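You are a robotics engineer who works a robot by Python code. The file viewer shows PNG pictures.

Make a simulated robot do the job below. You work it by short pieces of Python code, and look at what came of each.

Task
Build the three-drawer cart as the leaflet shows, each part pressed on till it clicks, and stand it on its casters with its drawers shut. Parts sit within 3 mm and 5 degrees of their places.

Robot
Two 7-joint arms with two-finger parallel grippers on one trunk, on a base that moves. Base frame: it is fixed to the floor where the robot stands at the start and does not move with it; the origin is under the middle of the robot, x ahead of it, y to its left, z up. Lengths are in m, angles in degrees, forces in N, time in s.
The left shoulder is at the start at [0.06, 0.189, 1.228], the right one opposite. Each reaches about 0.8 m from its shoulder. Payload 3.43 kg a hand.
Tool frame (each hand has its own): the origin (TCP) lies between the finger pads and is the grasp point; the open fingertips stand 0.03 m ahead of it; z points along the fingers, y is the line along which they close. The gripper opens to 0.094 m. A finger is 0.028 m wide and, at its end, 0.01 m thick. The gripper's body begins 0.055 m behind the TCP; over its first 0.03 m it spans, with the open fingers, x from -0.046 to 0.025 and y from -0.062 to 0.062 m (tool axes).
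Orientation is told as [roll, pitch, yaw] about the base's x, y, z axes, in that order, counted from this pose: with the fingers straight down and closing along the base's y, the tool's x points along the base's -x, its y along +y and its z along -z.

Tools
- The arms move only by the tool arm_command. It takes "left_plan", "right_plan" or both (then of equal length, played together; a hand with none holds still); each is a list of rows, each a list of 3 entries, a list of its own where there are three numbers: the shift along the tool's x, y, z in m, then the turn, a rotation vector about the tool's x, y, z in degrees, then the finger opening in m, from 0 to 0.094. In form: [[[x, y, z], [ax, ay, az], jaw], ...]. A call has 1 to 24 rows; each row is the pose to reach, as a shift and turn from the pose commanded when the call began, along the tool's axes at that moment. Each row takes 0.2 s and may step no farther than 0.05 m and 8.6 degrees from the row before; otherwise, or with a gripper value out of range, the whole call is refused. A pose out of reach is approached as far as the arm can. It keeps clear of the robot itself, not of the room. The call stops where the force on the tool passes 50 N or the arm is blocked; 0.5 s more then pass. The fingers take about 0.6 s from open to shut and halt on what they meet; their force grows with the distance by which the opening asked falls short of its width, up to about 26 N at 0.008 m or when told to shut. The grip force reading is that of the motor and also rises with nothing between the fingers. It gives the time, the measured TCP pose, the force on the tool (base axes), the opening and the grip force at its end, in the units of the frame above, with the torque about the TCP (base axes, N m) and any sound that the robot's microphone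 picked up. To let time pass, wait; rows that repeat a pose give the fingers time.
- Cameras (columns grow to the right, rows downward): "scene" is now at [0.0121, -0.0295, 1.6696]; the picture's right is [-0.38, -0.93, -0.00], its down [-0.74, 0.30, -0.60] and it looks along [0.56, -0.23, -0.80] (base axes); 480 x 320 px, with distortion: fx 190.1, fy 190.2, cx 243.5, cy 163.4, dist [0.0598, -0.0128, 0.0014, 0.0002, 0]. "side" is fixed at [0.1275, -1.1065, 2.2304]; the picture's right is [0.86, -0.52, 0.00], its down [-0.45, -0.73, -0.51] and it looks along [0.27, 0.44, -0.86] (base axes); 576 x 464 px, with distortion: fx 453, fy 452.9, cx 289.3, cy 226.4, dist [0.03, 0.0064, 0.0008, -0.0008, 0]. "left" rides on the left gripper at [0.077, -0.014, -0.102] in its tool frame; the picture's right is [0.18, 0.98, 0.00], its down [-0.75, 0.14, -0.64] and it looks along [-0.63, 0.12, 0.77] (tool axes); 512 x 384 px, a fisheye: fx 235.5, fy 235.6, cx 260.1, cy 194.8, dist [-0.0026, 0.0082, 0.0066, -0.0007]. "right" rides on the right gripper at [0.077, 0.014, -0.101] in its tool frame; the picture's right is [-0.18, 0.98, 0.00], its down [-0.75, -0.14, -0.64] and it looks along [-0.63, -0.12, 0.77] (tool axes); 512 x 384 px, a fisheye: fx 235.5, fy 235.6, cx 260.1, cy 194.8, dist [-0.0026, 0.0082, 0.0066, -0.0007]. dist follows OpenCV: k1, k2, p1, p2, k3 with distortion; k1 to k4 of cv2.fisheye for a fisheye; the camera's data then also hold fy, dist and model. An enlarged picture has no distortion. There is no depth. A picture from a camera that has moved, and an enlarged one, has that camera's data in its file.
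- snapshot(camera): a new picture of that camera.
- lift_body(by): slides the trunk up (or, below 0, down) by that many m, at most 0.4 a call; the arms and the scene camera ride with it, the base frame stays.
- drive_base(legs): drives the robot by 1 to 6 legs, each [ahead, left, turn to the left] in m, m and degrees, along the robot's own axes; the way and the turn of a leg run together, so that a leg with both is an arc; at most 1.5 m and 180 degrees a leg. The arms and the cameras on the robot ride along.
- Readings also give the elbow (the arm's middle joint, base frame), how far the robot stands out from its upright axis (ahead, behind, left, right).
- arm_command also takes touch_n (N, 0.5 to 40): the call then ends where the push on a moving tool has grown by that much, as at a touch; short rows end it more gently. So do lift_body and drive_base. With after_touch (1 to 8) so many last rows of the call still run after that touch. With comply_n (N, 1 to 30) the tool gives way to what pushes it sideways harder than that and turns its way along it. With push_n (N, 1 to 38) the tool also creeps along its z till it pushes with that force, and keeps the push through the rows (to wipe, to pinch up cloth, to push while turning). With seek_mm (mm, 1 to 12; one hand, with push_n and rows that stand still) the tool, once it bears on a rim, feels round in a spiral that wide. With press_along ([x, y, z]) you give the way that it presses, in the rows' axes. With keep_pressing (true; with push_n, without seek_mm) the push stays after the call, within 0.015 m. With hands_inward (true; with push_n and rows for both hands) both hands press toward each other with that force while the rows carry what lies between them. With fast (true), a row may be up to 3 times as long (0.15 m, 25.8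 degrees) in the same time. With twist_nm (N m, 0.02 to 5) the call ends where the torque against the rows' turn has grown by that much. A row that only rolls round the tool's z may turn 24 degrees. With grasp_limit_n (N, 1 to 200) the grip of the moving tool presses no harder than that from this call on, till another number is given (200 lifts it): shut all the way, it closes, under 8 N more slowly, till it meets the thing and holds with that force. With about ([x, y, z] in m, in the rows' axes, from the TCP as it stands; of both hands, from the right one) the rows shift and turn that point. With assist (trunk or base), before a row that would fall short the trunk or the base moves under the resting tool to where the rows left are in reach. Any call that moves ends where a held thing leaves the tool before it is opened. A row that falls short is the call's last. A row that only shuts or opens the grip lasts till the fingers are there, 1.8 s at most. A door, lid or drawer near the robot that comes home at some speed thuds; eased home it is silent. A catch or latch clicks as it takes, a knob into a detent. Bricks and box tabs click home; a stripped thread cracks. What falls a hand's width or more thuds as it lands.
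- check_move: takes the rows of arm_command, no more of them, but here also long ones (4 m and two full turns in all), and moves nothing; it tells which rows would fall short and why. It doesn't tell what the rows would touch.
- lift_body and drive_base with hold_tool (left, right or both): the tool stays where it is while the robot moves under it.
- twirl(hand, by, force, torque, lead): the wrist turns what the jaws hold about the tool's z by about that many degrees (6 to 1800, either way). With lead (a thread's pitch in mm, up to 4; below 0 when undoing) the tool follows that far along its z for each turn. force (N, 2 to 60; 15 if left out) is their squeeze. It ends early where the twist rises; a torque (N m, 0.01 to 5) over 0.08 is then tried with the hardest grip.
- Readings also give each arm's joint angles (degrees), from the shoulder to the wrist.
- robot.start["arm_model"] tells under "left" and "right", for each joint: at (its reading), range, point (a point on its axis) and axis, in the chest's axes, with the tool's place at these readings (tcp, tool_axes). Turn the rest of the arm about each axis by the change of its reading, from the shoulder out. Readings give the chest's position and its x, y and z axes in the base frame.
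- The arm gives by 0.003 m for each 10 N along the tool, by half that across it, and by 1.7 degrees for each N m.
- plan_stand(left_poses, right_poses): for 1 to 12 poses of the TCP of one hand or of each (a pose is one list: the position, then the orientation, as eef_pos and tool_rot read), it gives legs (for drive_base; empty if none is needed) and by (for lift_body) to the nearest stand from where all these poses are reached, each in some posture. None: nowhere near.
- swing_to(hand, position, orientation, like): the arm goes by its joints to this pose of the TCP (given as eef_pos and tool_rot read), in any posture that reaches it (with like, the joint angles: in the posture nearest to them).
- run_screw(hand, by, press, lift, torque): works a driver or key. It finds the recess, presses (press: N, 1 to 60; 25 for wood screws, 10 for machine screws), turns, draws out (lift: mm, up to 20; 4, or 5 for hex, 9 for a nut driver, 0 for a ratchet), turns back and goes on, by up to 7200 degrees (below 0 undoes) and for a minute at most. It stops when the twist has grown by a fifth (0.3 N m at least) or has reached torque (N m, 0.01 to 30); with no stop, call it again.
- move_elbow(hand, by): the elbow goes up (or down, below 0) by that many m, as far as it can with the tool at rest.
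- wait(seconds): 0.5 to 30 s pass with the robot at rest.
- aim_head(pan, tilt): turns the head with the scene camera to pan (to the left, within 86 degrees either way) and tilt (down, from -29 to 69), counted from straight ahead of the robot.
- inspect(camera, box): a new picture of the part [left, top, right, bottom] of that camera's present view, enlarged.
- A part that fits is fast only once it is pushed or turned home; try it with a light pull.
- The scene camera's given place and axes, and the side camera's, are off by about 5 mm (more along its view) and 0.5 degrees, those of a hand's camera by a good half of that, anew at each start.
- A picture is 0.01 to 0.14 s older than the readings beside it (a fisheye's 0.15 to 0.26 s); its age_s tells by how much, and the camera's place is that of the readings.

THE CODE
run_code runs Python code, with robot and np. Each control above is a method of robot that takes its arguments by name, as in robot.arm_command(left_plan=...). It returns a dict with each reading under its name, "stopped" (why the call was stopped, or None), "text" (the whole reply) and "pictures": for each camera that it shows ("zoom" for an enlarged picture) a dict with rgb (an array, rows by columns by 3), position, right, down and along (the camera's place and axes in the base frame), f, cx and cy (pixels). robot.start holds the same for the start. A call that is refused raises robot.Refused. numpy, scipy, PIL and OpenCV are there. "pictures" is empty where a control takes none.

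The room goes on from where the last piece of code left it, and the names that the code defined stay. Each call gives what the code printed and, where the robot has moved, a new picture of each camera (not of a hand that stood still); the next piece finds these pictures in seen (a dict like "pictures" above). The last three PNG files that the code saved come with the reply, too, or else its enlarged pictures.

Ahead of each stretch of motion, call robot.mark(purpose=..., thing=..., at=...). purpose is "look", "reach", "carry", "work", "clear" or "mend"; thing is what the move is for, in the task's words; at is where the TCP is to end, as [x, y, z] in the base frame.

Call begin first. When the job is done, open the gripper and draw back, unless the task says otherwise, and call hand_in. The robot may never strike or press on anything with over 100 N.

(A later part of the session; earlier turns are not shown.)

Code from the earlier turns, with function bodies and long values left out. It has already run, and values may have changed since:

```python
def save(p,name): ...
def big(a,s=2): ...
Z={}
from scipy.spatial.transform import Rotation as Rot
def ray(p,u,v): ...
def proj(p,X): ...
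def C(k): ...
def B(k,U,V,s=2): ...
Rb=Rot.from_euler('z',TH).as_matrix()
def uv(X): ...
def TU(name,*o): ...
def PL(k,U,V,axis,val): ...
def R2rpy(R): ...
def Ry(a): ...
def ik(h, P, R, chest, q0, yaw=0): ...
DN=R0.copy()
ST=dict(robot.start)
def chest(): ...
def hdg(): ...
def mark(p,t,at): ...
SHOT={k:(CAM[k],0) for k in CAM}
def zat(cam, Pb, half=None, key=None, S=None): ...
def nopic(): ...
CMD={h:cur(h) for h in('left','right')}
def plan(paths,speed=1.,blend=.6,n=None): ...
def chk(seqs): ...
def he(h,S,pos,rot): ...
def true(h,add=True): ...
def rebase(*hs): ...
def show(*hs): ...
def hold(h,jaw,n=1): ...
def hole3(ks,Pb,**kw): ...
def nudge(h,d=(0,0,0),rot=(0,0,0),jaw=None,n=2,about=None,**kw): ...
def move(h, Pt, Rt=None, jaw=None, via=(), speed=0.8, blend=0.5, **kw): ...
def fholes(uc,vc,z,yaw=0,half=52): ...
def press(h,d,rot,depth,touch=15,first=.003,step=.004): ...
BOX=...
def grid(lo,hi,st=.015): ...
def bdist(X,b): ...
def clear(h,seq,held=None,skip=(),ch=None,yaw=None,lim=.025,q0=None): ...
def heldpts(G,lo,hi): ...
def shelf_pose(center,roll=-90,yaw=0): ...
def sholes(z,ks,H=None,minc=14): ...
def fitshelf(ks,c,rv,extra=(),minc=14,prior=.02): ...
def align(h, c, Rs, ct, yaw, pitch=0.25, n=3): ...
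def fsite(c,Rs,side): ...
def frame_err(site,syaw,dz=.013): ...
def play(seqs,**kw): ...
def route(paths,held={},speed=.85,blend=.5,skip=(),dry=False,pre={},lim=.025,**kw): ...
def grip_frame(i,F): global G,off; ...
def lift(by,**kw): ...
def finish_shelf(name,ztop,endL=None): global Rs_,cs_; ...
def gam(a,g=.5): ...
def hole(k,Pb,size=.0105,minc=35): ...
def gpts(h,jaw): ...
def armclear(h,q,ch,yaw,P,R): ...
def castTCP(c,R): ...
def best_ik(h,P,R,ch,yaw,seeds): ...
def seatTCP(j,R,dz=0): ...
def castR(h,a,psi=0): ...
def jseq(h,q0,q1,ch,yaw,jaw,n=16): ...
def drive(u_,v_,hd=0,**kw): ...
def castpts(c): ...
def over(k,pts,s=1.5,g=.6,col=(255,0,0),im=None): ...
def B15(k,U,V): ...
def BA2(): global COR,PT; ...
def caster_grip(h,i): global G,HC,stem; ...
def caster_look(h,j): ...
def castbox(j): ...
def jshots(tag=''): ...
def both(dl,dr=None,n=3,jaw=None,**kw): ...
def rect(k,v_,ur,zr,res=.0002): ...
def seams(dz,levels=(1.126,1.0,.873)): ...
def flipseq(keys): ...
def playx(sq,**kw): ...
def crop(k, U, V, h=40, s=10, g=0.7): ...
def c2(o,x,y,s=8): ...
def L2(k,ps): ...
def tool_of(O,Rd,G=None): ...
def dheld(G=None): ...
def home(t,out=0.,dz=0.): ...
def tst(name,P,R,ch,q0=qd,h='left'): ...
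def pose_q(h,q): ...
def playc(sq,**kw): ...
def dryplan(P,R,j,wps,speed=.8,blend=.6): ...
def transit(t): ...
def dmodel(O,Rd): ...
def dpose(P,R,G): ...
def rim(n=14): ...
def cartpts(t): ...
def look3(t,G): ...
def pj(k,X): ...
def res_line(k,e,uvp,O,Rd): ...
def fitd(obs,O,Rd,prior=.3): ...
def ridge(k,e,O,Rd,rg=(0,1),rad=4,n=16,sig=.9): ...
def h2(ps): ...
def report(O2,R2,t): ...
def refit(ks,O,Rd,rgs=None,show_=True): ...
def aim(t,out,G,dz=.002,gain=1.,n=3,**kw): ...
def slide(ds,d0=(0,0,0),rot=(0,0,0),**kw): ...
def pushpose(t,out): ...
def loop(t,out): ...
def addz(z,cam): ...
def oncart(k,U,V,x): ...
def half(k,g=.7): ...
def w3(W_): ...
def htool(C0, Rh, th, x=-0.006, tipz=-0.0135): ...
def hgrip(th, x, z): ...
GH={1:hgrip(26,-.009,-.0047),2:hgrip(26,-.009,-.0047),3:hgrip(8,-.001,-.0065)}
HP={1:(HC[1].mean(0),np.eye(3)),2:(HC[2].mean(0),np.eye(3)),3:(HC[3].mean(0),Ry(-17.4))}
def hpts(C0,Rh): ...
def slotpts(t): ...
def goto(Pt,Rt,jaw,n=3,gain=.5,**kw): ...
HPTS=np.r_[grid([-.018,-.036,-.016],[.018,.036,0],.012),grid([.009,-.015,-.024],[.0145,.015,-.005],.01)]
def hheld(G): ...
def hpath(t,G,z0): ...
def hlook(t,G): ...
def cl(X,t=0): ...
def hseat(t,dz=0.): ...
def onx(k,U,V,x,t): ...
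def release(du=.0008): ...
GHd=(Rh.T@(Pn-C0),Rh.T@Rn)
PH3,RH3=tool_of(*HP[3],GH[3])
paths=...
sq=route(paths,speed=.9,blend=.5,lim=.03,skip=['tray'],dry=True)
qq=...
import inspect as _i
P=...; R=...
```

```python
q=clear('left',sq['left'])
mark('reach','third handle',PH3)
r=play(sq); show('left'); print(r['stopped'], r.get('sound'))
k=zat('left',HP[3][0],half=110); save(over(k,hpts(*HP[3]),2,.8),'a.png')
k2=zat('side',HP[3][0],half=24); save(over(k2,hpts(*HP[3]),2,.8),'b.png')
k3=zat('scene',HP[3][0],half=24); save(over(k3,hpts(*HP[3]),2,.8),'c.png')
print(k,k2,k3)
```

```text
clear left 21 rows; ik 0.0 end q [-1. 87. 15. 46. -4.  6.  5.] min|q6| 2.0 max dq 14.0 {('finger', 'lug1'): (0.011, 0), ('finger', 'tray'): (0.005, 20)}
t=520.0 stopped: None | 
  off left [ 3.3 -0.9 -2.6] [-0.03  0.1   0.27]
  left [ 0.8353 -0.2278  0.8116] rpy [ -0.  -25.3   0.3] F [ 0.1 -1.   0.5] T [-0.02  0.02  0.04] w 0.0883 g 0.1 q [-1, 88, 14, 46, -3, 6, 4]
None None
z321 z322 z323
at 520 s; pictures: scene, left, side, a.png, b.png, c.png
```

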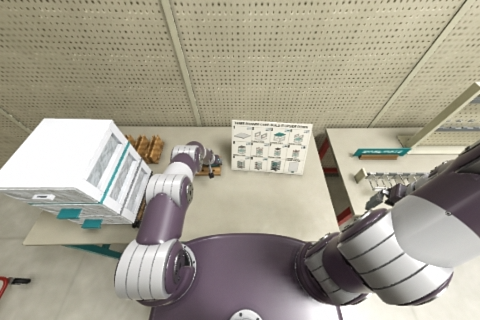

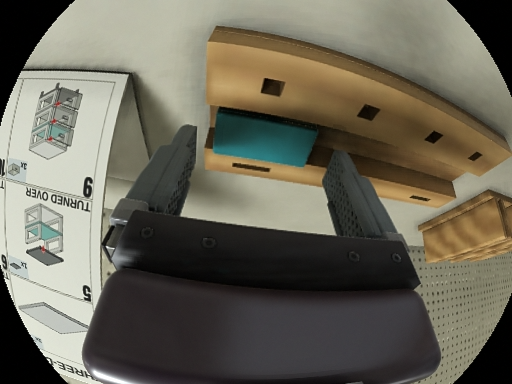

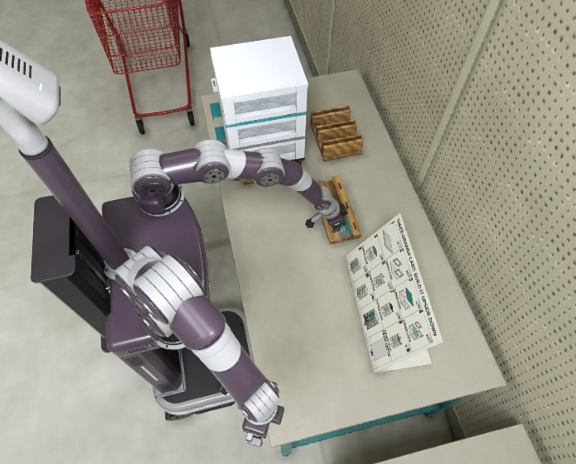

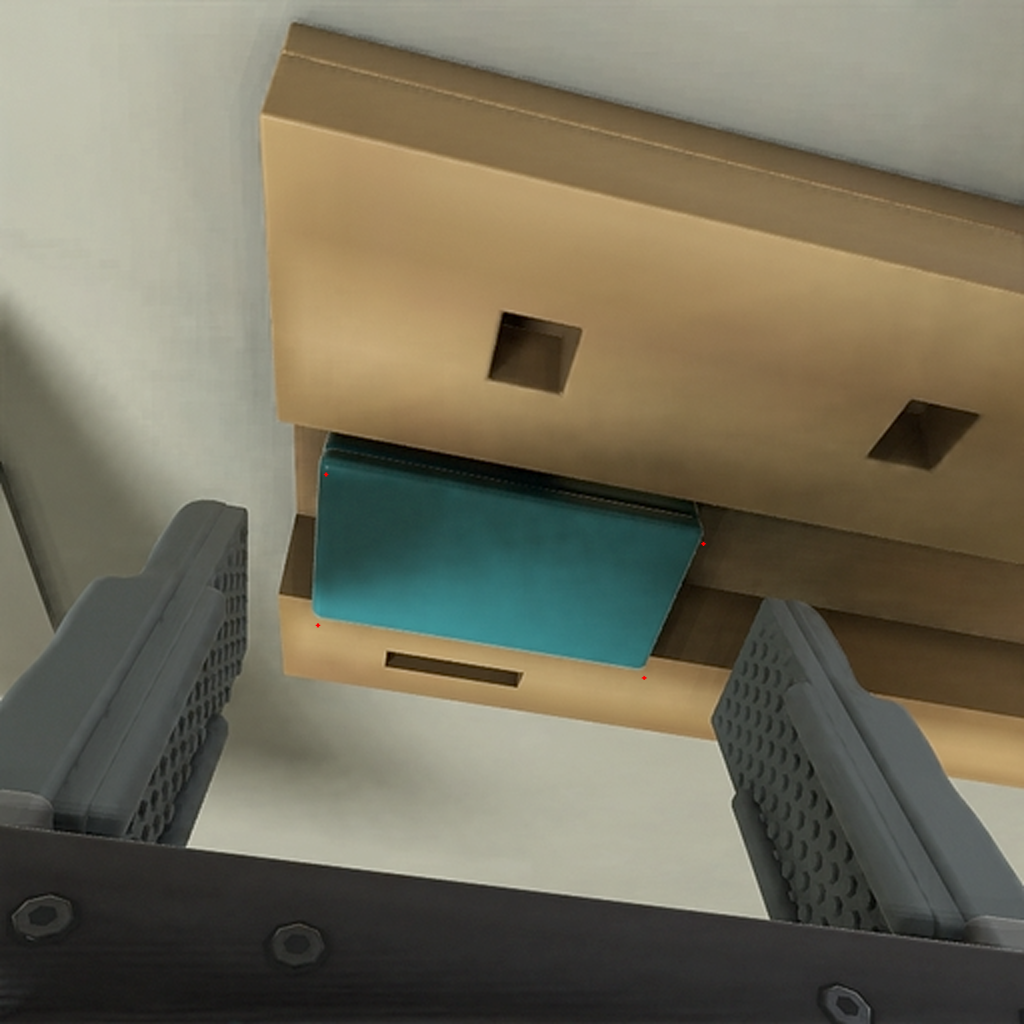

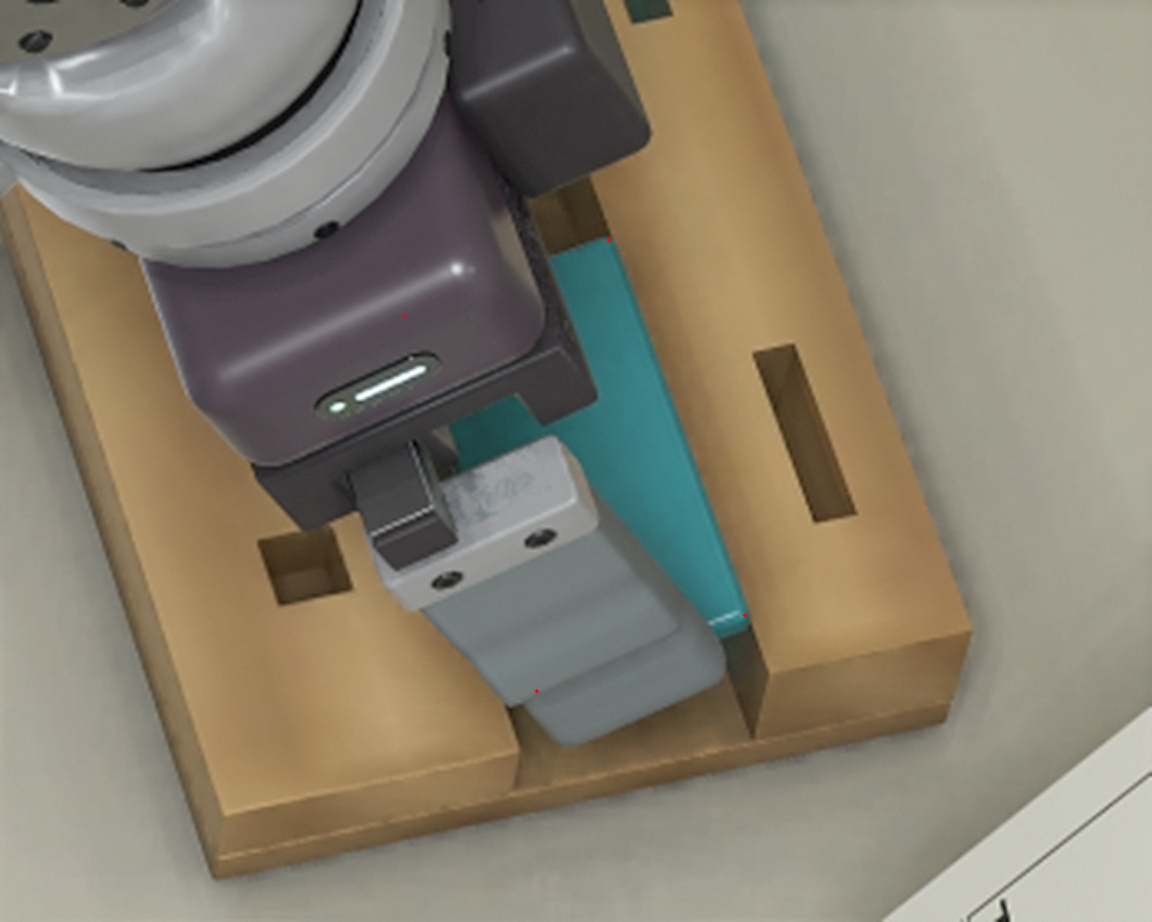

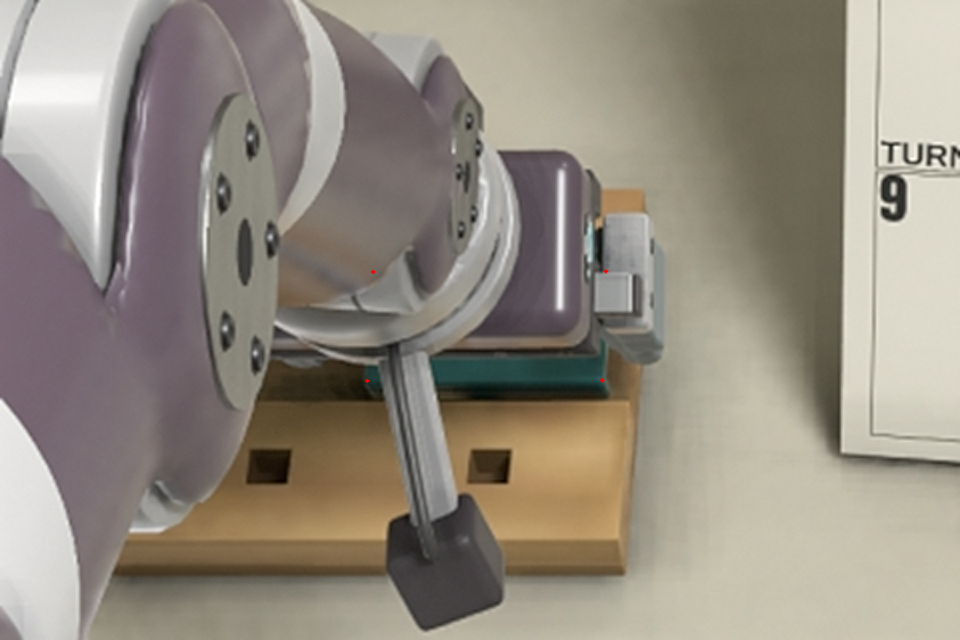

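```python
a=TU('rearR',B(k,313,614),B(k2,746,613))
b=TU('rearL',B(k,645,668),B(k2,609,238))
c=TU('frontR',B(k,324,451),B(k3,604,381))
d=TU('frontL',B(k,702,528),B(k3,366,381))
print(np.round(hpts(*HP[3]),4))
print((a+b+c+d)/4, np.linalg.norm(a-c),np.linalg.norm(b-d),np.linalg.norm(a-b),np.linalg.norm(c-d))
# tray features for a check of the cameras against each other
TU('slot R front',B(k,388,652),B(k2,814,521))
TU('slot L front',B(k,523,672),B(k2,753,351))
TU('hole',B(k,504,313),B(k2,277,604))
TU('hole',B(k,504,313),B(k3,511,483))
TU('hole',B(k2,277,604),B(k3,511,483))
TU('tray corner',B(k,280,595),B(k2,768,672))
TU('tray corner2',B(k,262,115),B(k2,222,815))
TU('tray corner2',B(k,262,115),B(k3,622,541))
# pose fit from the hand camera alone
from scipy.optimize import least_squares
obs=np.array([[324,451],[702,528],[313,614],[645,668]])
def res(x):
    R=Rot.from_rotvec(x[3:]).as_matrix()@HP[3][1]
    p=proj(C(k),np.array(hpts(HP[3][0]+x[:3],R))@Rb.T)*2+.5
    return (p-obs).ravel()
s=least_squares(res,np.zeros(6)); print(s.x[:3]*1000,np.degrees(s.x[3:]),s.fun.round(1))
```

```text
rearR [ 0.8711 -0.2622  0.7743] [0.0012, 0.0012]
rearL [ 0.872  -0.1908  0.773 ] [0.0006, 0.0006]
frontR [ 0.8418 -0.2625  0.7586] [0.0013, 0.0013]
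frontL [ 0.8442 -0.1896  0.7568] [0.0001, 0.0001]
[[ 0.8386 -0.2619  0.7655]
 [ 0.8386 -0.1919  0.7655]
 [ 0.8711 -0.2619  0.7757]
 [ 0.8711 -0.1919  0.7757]]
[ 0.8573 -0.2262  0.7656] 0.03321777122765864 0.03224256118657122 0.07143576376916456 0.07297895601803013
slot R front [ 0.888  -0.2463  0.7696] [0.0009, 0.0009]
slot L front [ 0.8887 -0.2143  0.7688] [0.0011, 0.0011]
hole [ 0.8044 -0.2364  0.762 ] [0.0008, 0.0008]
hole [ 0.8087 -0.2362  0.7556] [0.0003, 0.0003]
hole [ 0.8042 -0.2372  0.764 ] [0.0005, 0.0005]
tray corner [ 0.8727 -0.2701  0.7695] [0.0008, 0.0008]
tray corner2 [ 0.7855 -0.27    0.7621] [0.0006, 0.0006]
tray corner2 [ 0.7865 -0.2707  0.7595] [0.0001, 0.0001]
[-2.4299 -0.8357 -1.4893] [ 0.3364 -3.464  -0.3266] [-0.   1.3  1.1 -1.6  0.2 -1.1 -1.4  1.4]
at 520 s; pictures: none, as the robot has not moved
```

```python
def res(x):
    R=Rot.from_rotvec(x[3:]).as_matrix()@HP[3][1]; X=np.array(hpts(HP[3][0]+x[:3],R))@Rb.T
    p=proj(C(k),X)*2+.5; p2=proj(C(k2),X[2:])*2+.5
    return np.r_[(p-obs).ravel(),(p2-[[746,613],[609,238]]).ravel()*.7]
s=least_squares(res,np.zeros(6)); print(s.x[:3]*1000,np.degrees(s.x[3:]),s.fun.round(1))
R_=Rot.from_rotvec(s.x[3:]).as_matrix()@HP[3][1]; C_=HP[3][0]+s.x[:3]
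print(C_,R2rpy(R_@DN)); print(np.round(hpts(C_,R_),4))
Pn_,Rn_=tool_of(C_,R_,GH[3]); print(Pn_,R2rpy(Rn_), PH3)
# fingertip corners for the planned grasp
for P_,R2_ in((PH3,RH3),(Pn_,Rn_)):
    print([np.round(P_+R2_@[x,0,.03],4) for x in(-.014,.014)])
# channel front edge
print(PL(k,280,421,2,.7621),PL(k,700,503,2,.7621),PL(k2,519,748,2,.7621))
print(gpts('left',.088)['finger'].min(0),gpts('left',.088)['finger'].max(0))
```

```text
[ 0.1853 -0.3009 -3.1439] [ 0.7921 -6.2386  0.3042] [ 4.6  4.4 -2.7 -1.3  4.5  2.3 -1.5  3.9 -2.6  6.8 -3.6  4.9]
[ 0.8551 -0.2272  0.7675] [  0.8449 -23.6388   0.0079]
[[ 0.8397 -0.2622  0.7602]
 [ 0.8393 -0.1922  0.7611]
 [ 0.8708 -0.2622  0.7738]
 [ 0.8704 -0.1922  0.7748]]
[ 0.8407 -0.2276  0.7871] [  0.9091 -31.6379  -0.1302] [ 0.8428 -0.2269  0.7917]
[array([ 0.8683, -0.2269,  0.7706]), array([ 0.843 , -0.2269,  0.7586])]
[array([ 0.8684, -0.2271,  0.7689]), array([ 0.8446, -0.2271,  0.7542])]
[ 0.8319 -0.2701  0.7621] [ 0.8324 -0.195   0.7621] [ 0.834  -0.2692  0.7621]
[-0.015 -0.06  -0.055] [0.015 0.06  0.03 ]
at 520 s; pictures: none, as the robot has not moved
```

```python
HP[3]=(np.array([.8545,-.2272,.7683]),Ry(-22)@np.eye(3))
print(HP[3][1])
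PH3=np.array([.8422,-.2272,.7880]); RH3=Ry(-26)@DN
q=tst('grip',PH3,RH3,chest(),q0=ST['left_joint angles'])
print(R2rpy(RH3))
mark('reach','third handle',PH3)
r=goto(PH3,RH3,.088,n=3,touch_n=3.5)
k=zat('left',HP[3][0],half=110); save(over(k,hpts(*HP[3]),2,.8),'a.png')
k2=zat('side',HP[3][0],half=24); save(over(k2,hpts(*HP[3]),2,.8),'b.png')
```

```text
[[ 0.9272  0.     -0.3746]
 [ 0.      1.      0.    ]
 [ 0.3746  0.      0.9272]]
grip           [ 0.842 -0.227  0.788] q [-1. 97.  9. 38. -2.  9.  2.] err 0.0
[  0. -26.   0.]
t=521.5 stopped: None | 
  off left [ 1.3  0.7 -2.2] [-0.    0.24 -0.01]
  left [ 0.8424 -0.2262  0.7867] rpy [  0.  -25.8  -0.1] F [ 0.9 -0.   0.2] T [-0.    0.01  0.02] w 0.0883 g 0.1 q [0, 98, 9, 38, -1, 10, 1]
  to target [ 0.2  1.  -1.3] [ 0.01  0.2  -0.11]
at 521 s; pictures: scene, left, side, a.png, b.png
```

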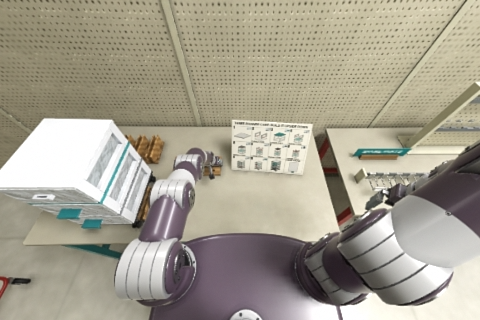

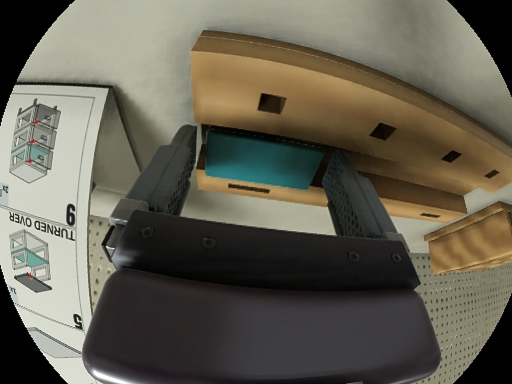

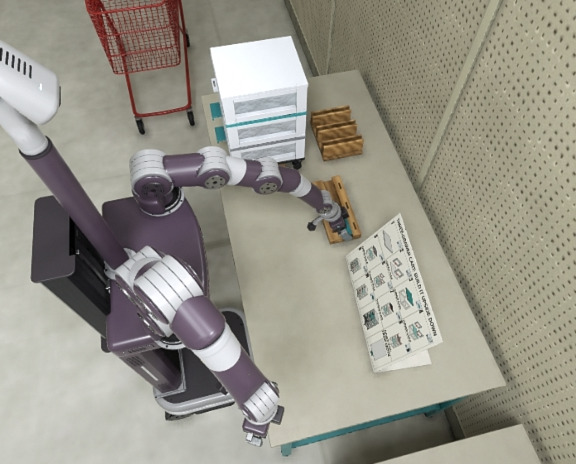

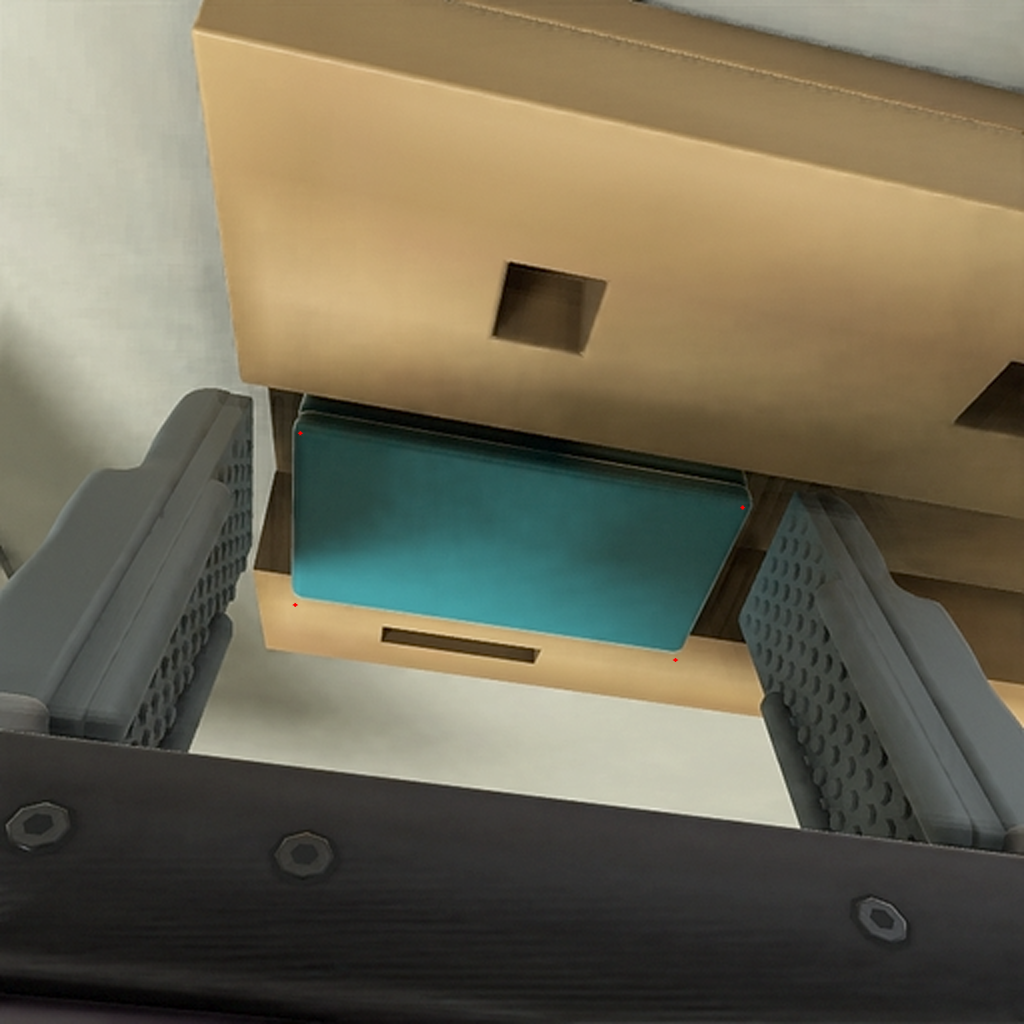

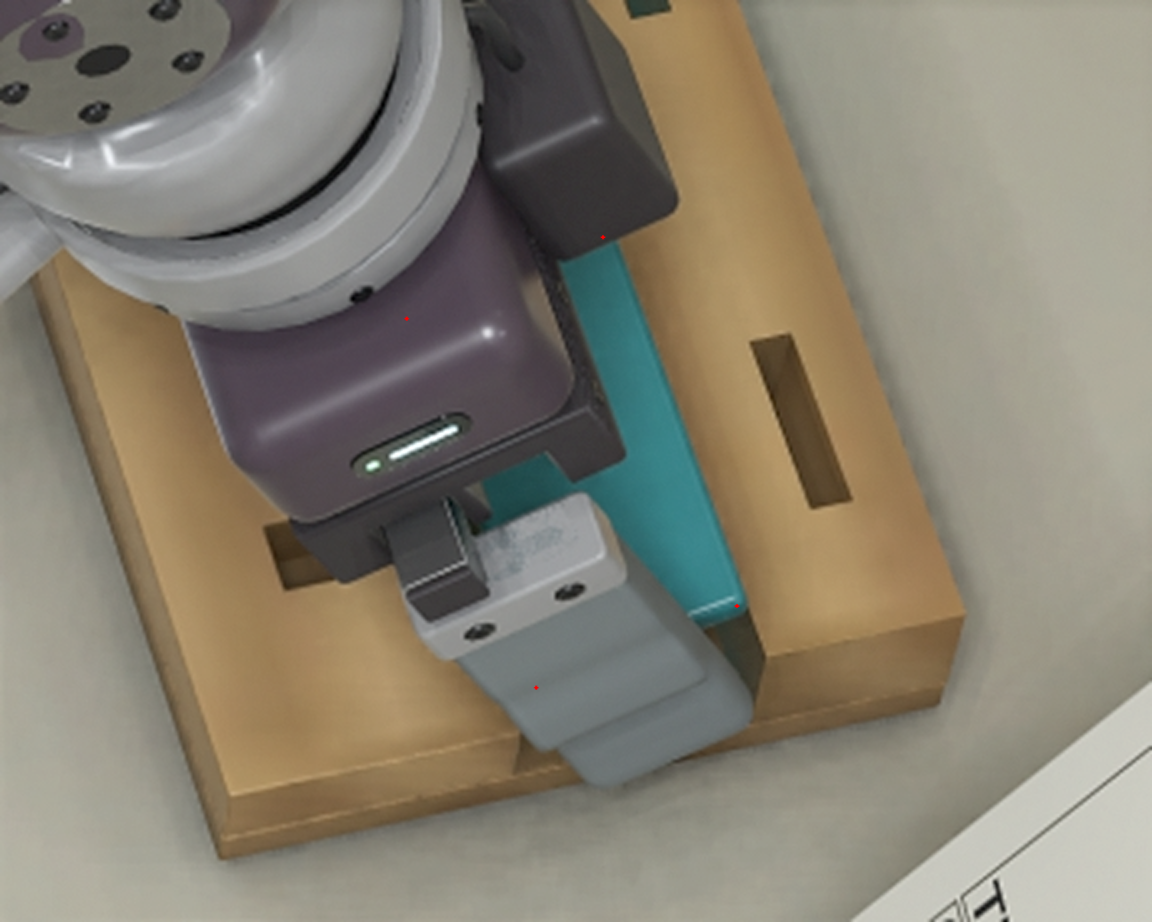

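```python
r=play({'left':hold('left',0.,1)}); show('left')
assert .066<ST['left_width']<.075
P,R=CMD['left']
mark('carry','third handle',tool_of(*hseat(2,0.),GH[3])[0])
r=play({'left':[(P+[-.001,0,.008],R,0.),(P+[-.005,0,.025],R,0.),(P+[-.012,0,.045],R,0.)]}); show('left')
Pn,Rn=true('left',False)
G3=(HP[3][1].T@(np.array([.8424,-.2265,.7867])-HP[3][0]-[0,0,.0015]),HP[3][1].T@Ry(-25.8)@DN)
C0,Rh=dpose(Pn,Rn,G3); print(G3,C0)
k=zat('left',C0,half=110); save(over(k,hpts(C0,Rh),2,.8),'a.png')
k2=zat('side',C0,half=20); save(over(k2,hpts(C0,Rh),2,.8),'b.png')
k3=zat('scene',C0,half=20); save(over(k3,hpts(C0,Rh),2,.8),'c.png')
```

```text
t=522.4 stopped: None | 
  off left [ 2.1  0.1 -0.8] [ 0.19  0.37 -0.03]
  left [ 0.8436 -0.2266  0.7875] rpy [  0.2 -25.6  -0.2] F [-0.4  0.9 -0.1] T [ 0.06  0.02 -0.02] w 0.0712 g 25.8 q [0, 97, 9, 38, -1, 10, 2]
t=523.5 stopped: None | 
  off left [ 1.1  1.5 -0.9] [ 0.05 -0.2  -0.01]
  left [ 0.8312 -0.2252  0.8321] rpy [  0.1 -26.1  -0.2] F [0.6 0.5 0.5] T [ 0.03  0.02 -0.01] w 0.0712 g 25.8 q [0, 82, 17, 52, -3, 4, 4]
(array([-0.0049,  0.0007,  0.0202]), array([[-0.9978,  0.    ,  0.0663],
       [ 0.    ,  1.    ,  0.    ],
       [-0.0663,  0.    , -0.9978]])) [ 0.8434 -0.2259  0.8152]
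at 523 s; pictures: scene, left, side, a.png, b.png, c.png
```

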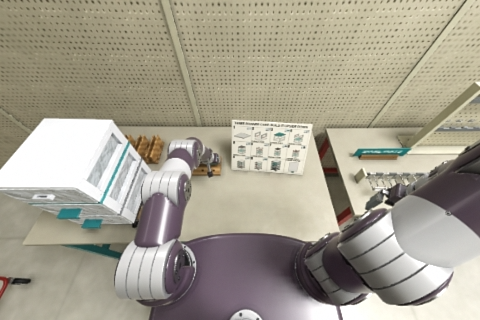

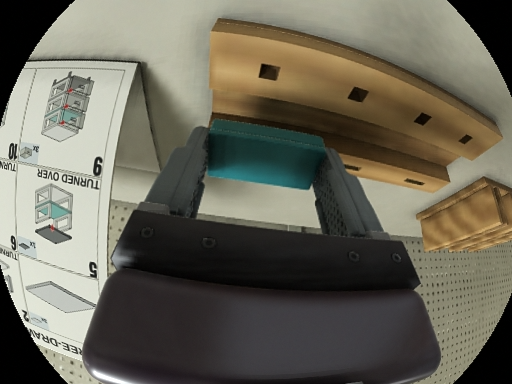

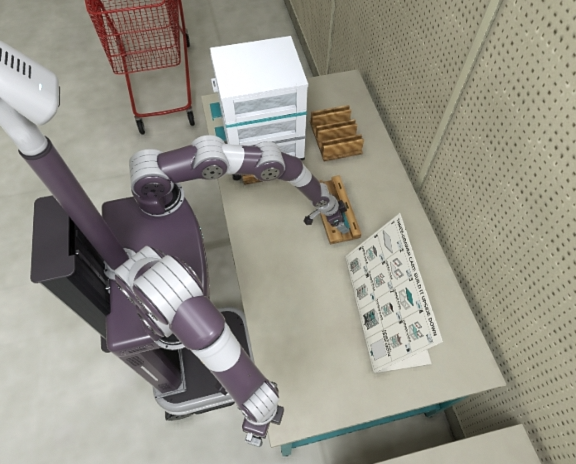

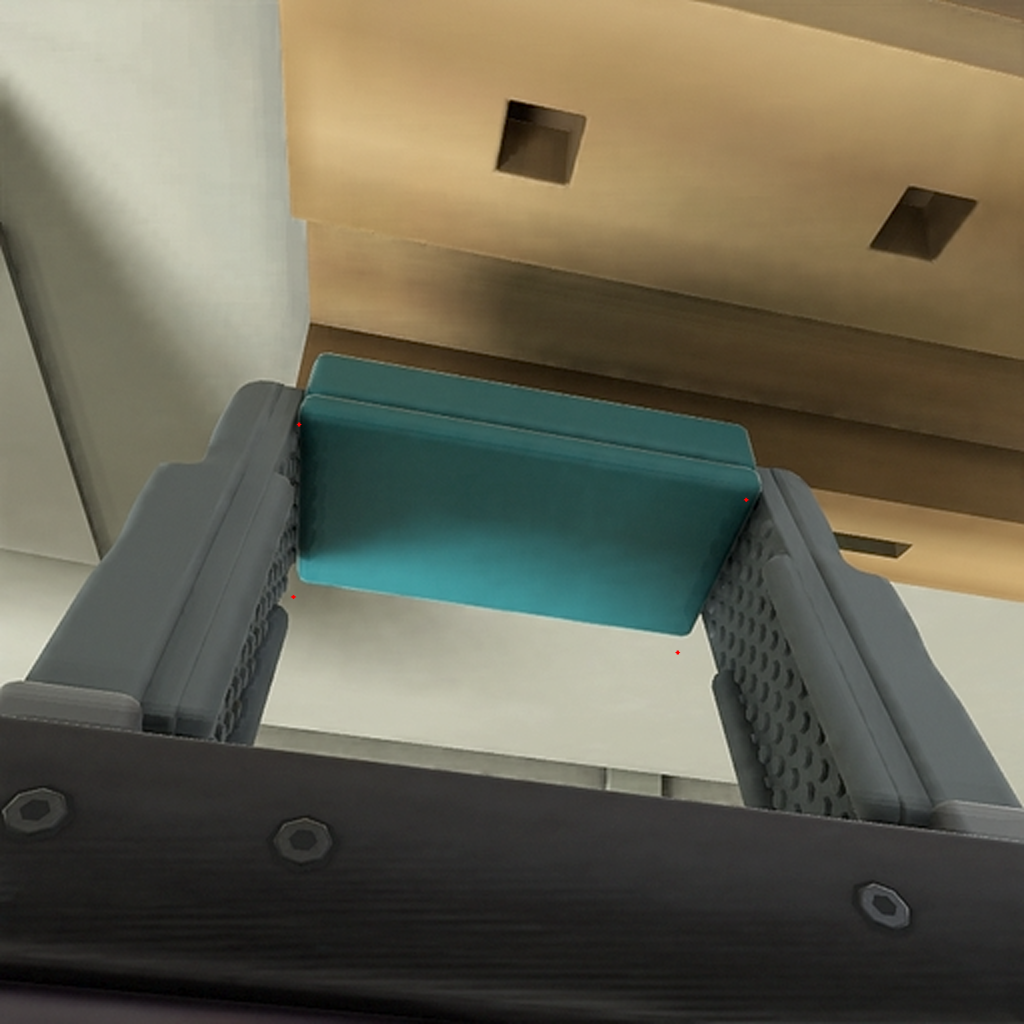

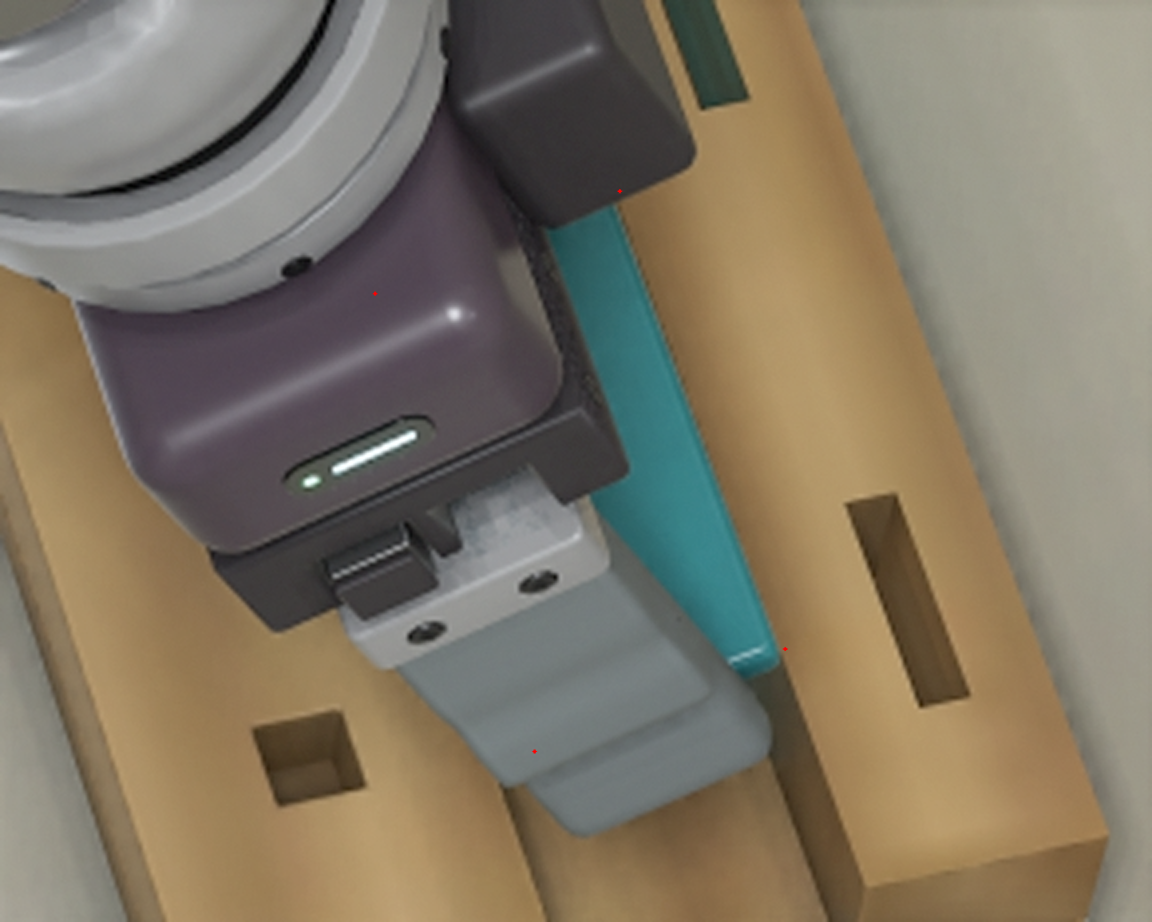

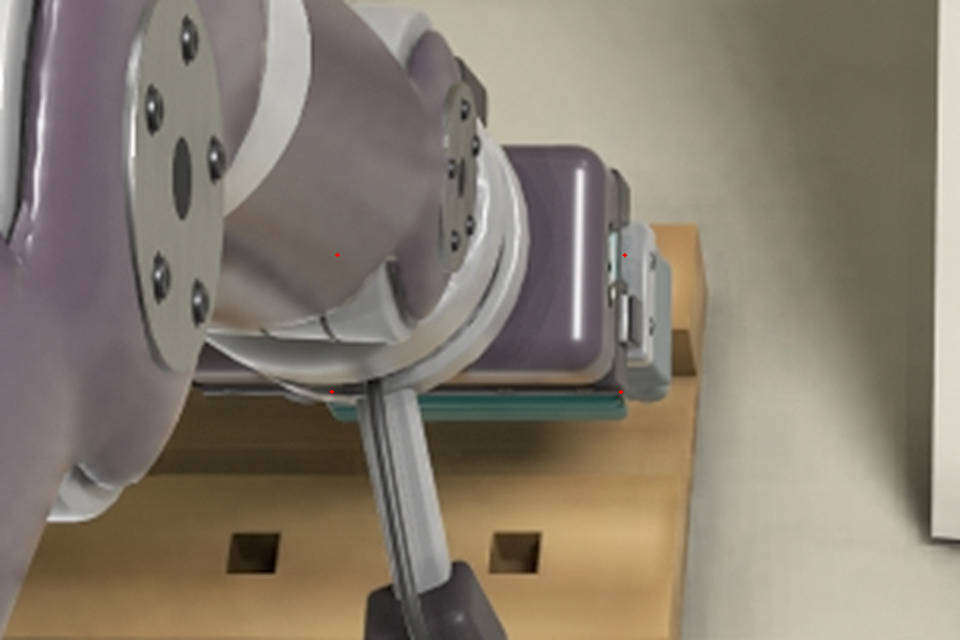

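```python
print(k,k2,k3); kh3=(k,k2,k3); Ph3,Rh3=Pn.copy(),Rn.copy()
print([(a,SHOT[a][0],round(SHOT[a][1],1)) for a in list(SHOT)[-50:]])
print(HPTS.min(0),HPTS.max(0), GH)
```

```text
z326 z327 z328
[('z279', 'left', 467.8), ('z280', 'left', 478.9), ('z281', 'side', 478.9), ('z282', 'side', 478.9), ('z283', 'side', 478.9), ('z284', 'scene', 478.9), ('z285', 'scene', 478.9), ('z286', 'scene', 478.9), ('z287', 'left', 480.0), ('z288', 'side', 480.0), ('z289', 'left', 481.1), ('z290', 'left', 483.3), ('z291', 'side', 483.3), ('z292', 'right', 483.3), ('z293', 'left', 488.0), ('z294', 'side', 488.0), ('z295', 'scene', 488.0), ('z296', 'left', 488.0), ('z297', 'left', 488.0), ('z298', 'left', 488.9), ('z299', 'side', 488.9), ('z300', 'scene', 488.9), ('z301', 'left', 490.7), ('z302', 'side', 490.7), ('z303', 'scene', 490.7), ('z304', 'left', 491.8), ('z305', 'side', 491.8), ('z306', 'scene', 491.8), ('z307', 'left', 498.4), ('z308', 'side', 498.4), ('z309', 'left', 499.7), ('z310', 'left', 502.8), ('z311', 'side', 502.8), ('z312', 'left', 509.5), ('z313', 'side', 509.5), ('z314', 'scene', 509.5), ('z315', 'left', 510.3), ('z316', 'side', 510.3), ('z317', 'scene', 510.3), ('z318', 'left', 513.8), ('z319', 'side', 513.8), ('z320', 'scene', 513.8), ('z321', 'left', 520.0), ('z322', 'side', 520.0), ('z323', 'scene', 520.0), ('z324', 'left', 521.5), ('z325', 'side', 521.5), ('z326', 'left', 523.5), ('z327', 'side', 523.5), ('z328', 'scene', 523.5)]
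[-0.018 -0.036 -0.024] [0.018 0.036 0.   ] {1: (array([-0.0224,  0.    ,  0.0227]), array([[-0.8988,  0.    ,  0.4384],
       [ 0.    ,  1.    ,  0.    ],
       [-0.4384,  0.    , -0.8988]])), 2: (array([-0.0224,  0.    ,  0.0227]), array([[-0.8988,  0.    ,  0.4384],
       [ 0.    ,  1.    ,  0.    ],
       [-0.4384,  0.    , -0.8988]])), 3: (array([-0.0052,  0.    ,  0.0237]), array([[-0.9903,  0.    ,  0.1392],
       [ 0.    ,  1.    ,  0.    ],
       [-0.1392,  0.    , -0.9903]]))}
at 523 s; pictures: none, as the robot has not moved
```

```python
for kk,n in zip(('z290','z310','z318'),'abc'):
    save(big(gam(Z[kk]['rgb'],.8),2),n+'.png'); c=C(kk); print(kk,uv(c['position']),uv(c['along']),c['f'])
```

```text
z290 [ 0.7432 -0.0556  0.8993] [ 0.903   0.1225 -0.4118] 489.6
z310 [ 0.7415 -0.1542  0.8963] [ 0.9034  0.1224 -0.4109] 489.6
z318 [0.3388 0.2179 1.0952] [ 0.9056  0.1085 -0.4103] 590.5
at 523 s; pictures: a.png, b.png, c.png
```

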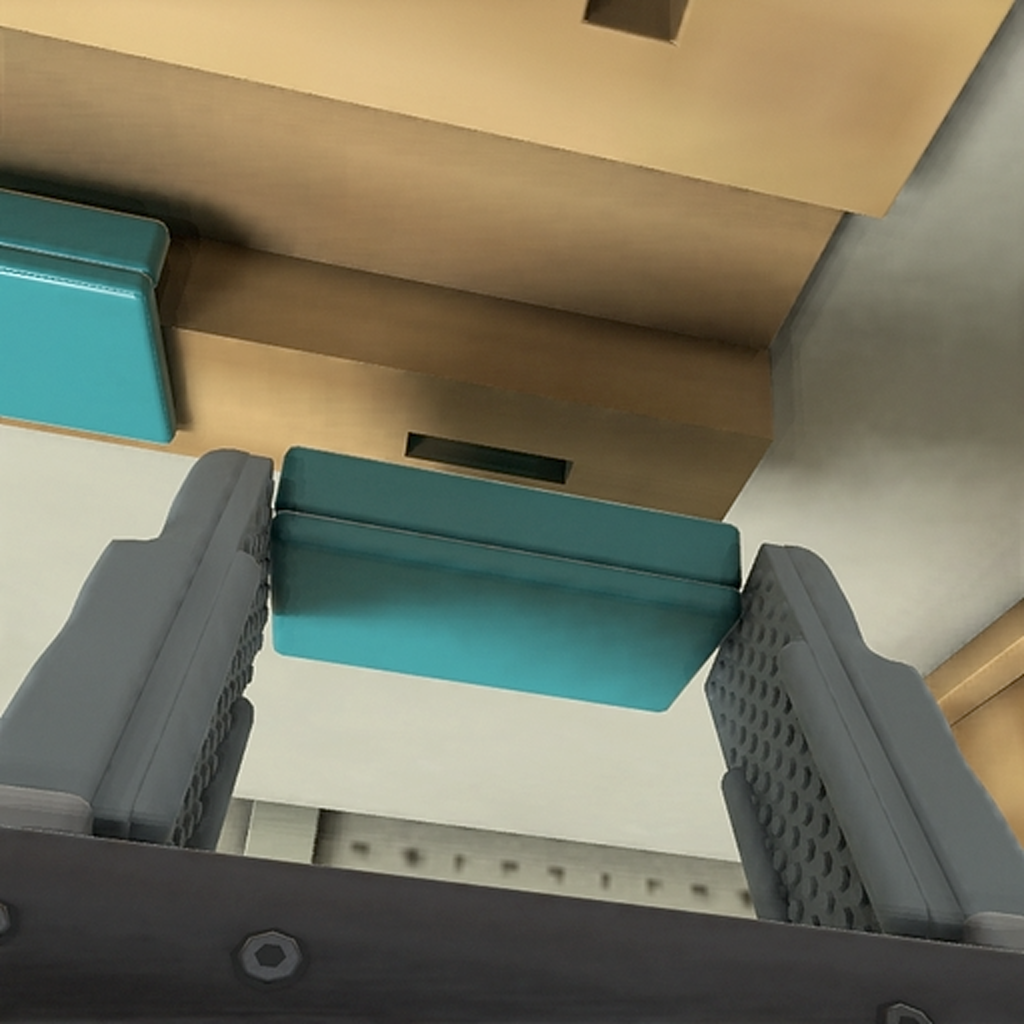

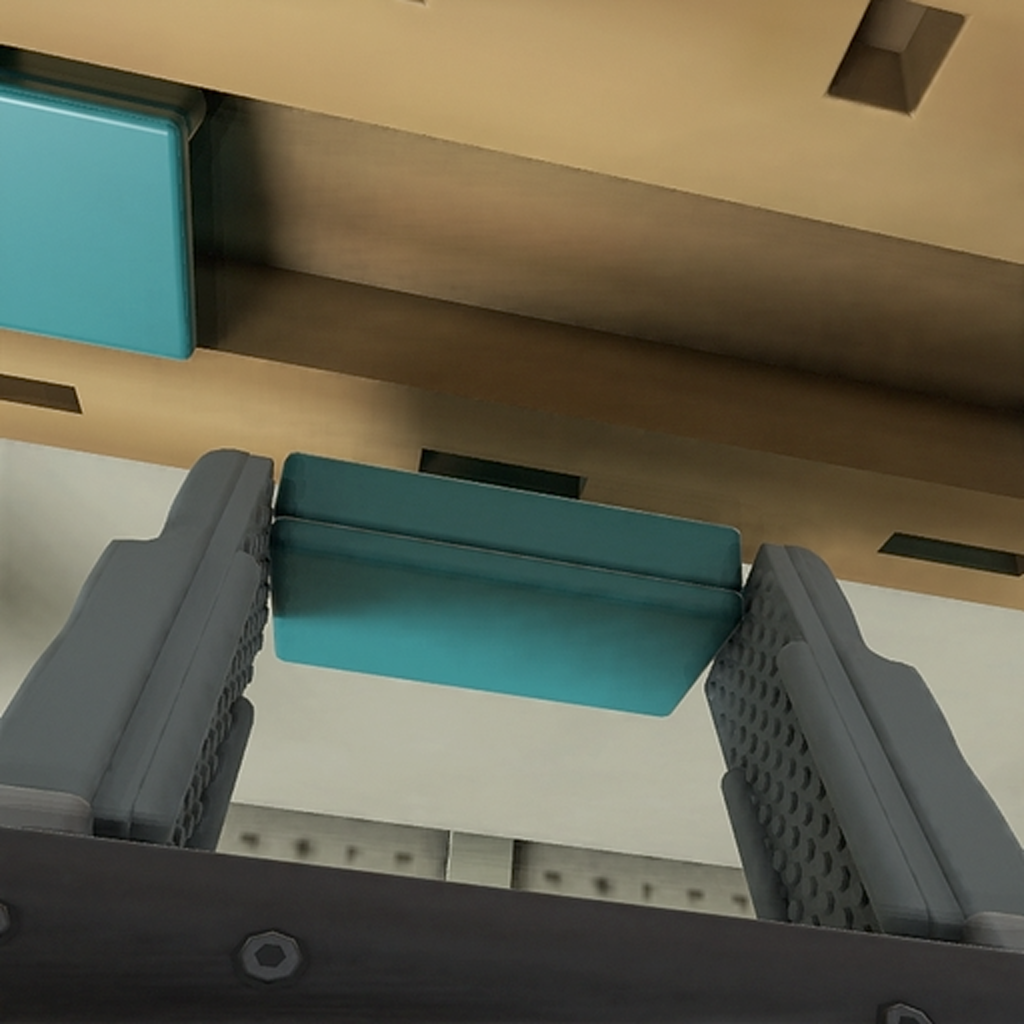

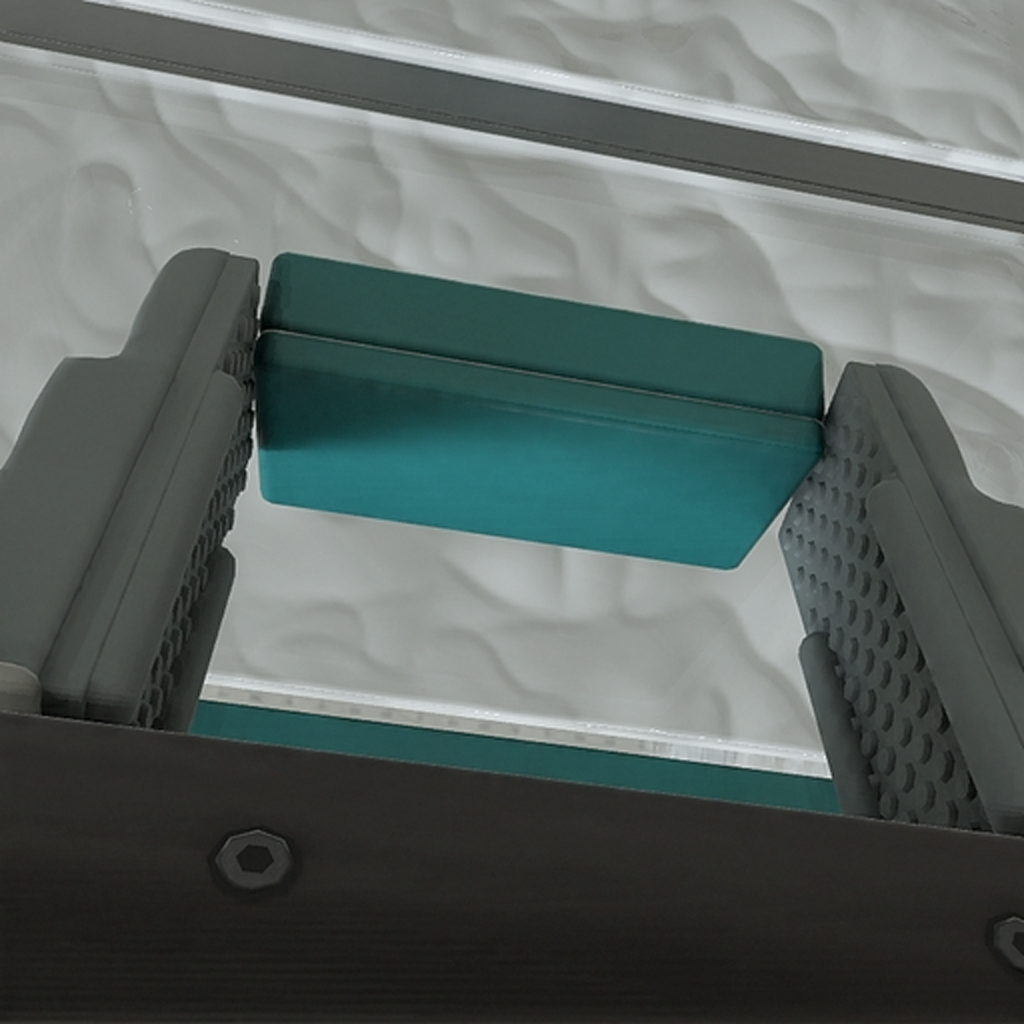

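```python
def camtool(kk,Pt,Rt):
    c=C(kk); return c
# tool pose at z310 from its camera: same rigid offset as now
c3=C('z326'); c2=C('z310')
print(c3.keys())
p2=np.array([[293,453],[737,530],[278,517],[740,592],[282,661],[667,716]],float)
p3=np.array([[324,353],[745,425],[311,394],[756,469],[305,582],[686,636]],float)
# h2 was level and square in the tray frame: model points on planes v = centre +-0.0335
cen2=np.array([uv(c2['position'])])
o=uv(c2['position']); print(o, HP[2])
D2=[uv(ray(*B('z310',*p))[1]) for p in p2]
# choose v so that each pair has the same u,z
M=[]
for i in(0,2,4):
    def f(x):
        a=o+D2[i]*x[0]; b=o+D2[i+1]*x[1]; return [a[0]-b[0],a[2]-b[2],(b[1]-a[1]-.0680)*5]
    s=least_squares(f,[.12,.12]); a=o+D2[i]*s.x[0]; b=o+D2[i+1]*s.x[1]; print(a,b,s.fun*1000); M+=[a,b]
M=np.array(M); 
o3=uv(c3['position']); D3=[uv(ray(*B('z326',*p))[1]) for p in p3]; N=[]
for i in(0,2,4):
    def f(x):
        a=o3+D3[i]*x[0]; b=o3+D3[i+1]*x[1]; return [a[0]-b[0],a[2]-b[2],(b[1]-a[1]-.0680)*5]
    s=least_squares(f,[.12,.12]); a=o3+D3[i]*s.x[0]; b=o3+D3[i+1]*s.x[1]; print(a,b,s.fun*1000); N+=[a,b]
N=np.array(N)
Mc=M-M.mean(0)
def res(x):
    R=Rot.from_rotvec(x[3:]).as_matrix()@Ry(-20)
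    return (proj(c3,(Mc@R.T+x[:3])@Rb.T)*2+.5-p3).ravel()
s=least_squares(res,np.r_[N.mean(0),0,0,0]); R_=Rot.from_rotvec(s.x[3:]).as_matrix()@Ry(-20); print(s.x[:3],R2rpy(R_@DN),s.fun.round(1))
print(Mc*1000)
```

```text
dict_keys(['position', 'right', 'down', 'along', 'f', 'cx', 'cy', 'age_s', 'rgb'])
[ 0.7415 -0.1542  0.8963] (array([ 0.8794, -0.136 ,  0.7762]), array([[1., 0., 0.],
       [0., 1., 0.],
       [0., 0., 1.]]))
[ 0.8582 -0.1707  0.8006] [ 0.8582 -0.1027  0.8006] [0.0031 0.0038 0.    ]
[ 0.8575 -0.1709  0.8126] [ 0.8574 -0.1029  0.8125] [ 0.1129  0.1565 -0.0001]
[ 0.8916 -0.1704  0.8171] [ 0.8915 -0.1024  0.8168] [ 0.1459  0.2762 -0.0003]
[ 0.8264 -0.2591  0.7957] [ 0.8262 -0.1911  0.7955] [ 0.1824  0.2078 -0.0002]
[ 0.8229 -0.2592  0.8067] [ 0.8228 -0.1912  0.8066] [ 0.0391  0.0487 -0.    ]
[ 0.8548 -0.2588  0.8207] [ 0.8548 -0.1908  0.8205] [ 0.0756  0.1466 -0.0001]
[ 0.8342 -0.225   0.8078] [ -0.3054 -16.5908  -0.3277] [ 0.1  0.2 -1.2  2.2 -0.5 -0.1  0.8 -0.4 -0.6 -0.6  1.5 -1.4]
[[-10.9017 -34.0373  -9.4201]
 [-10.9048  33.9627  -9.4239]
 [-11.5352 -34.2255   2.5976]
 [-11.6482  33.7744   2.4411]
 [ 22.5679 -33.7371   7.0408]
 [ 22.422   34.2628   6.7645]]
at 523 s; pictures: none, as the robot has not moved
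```

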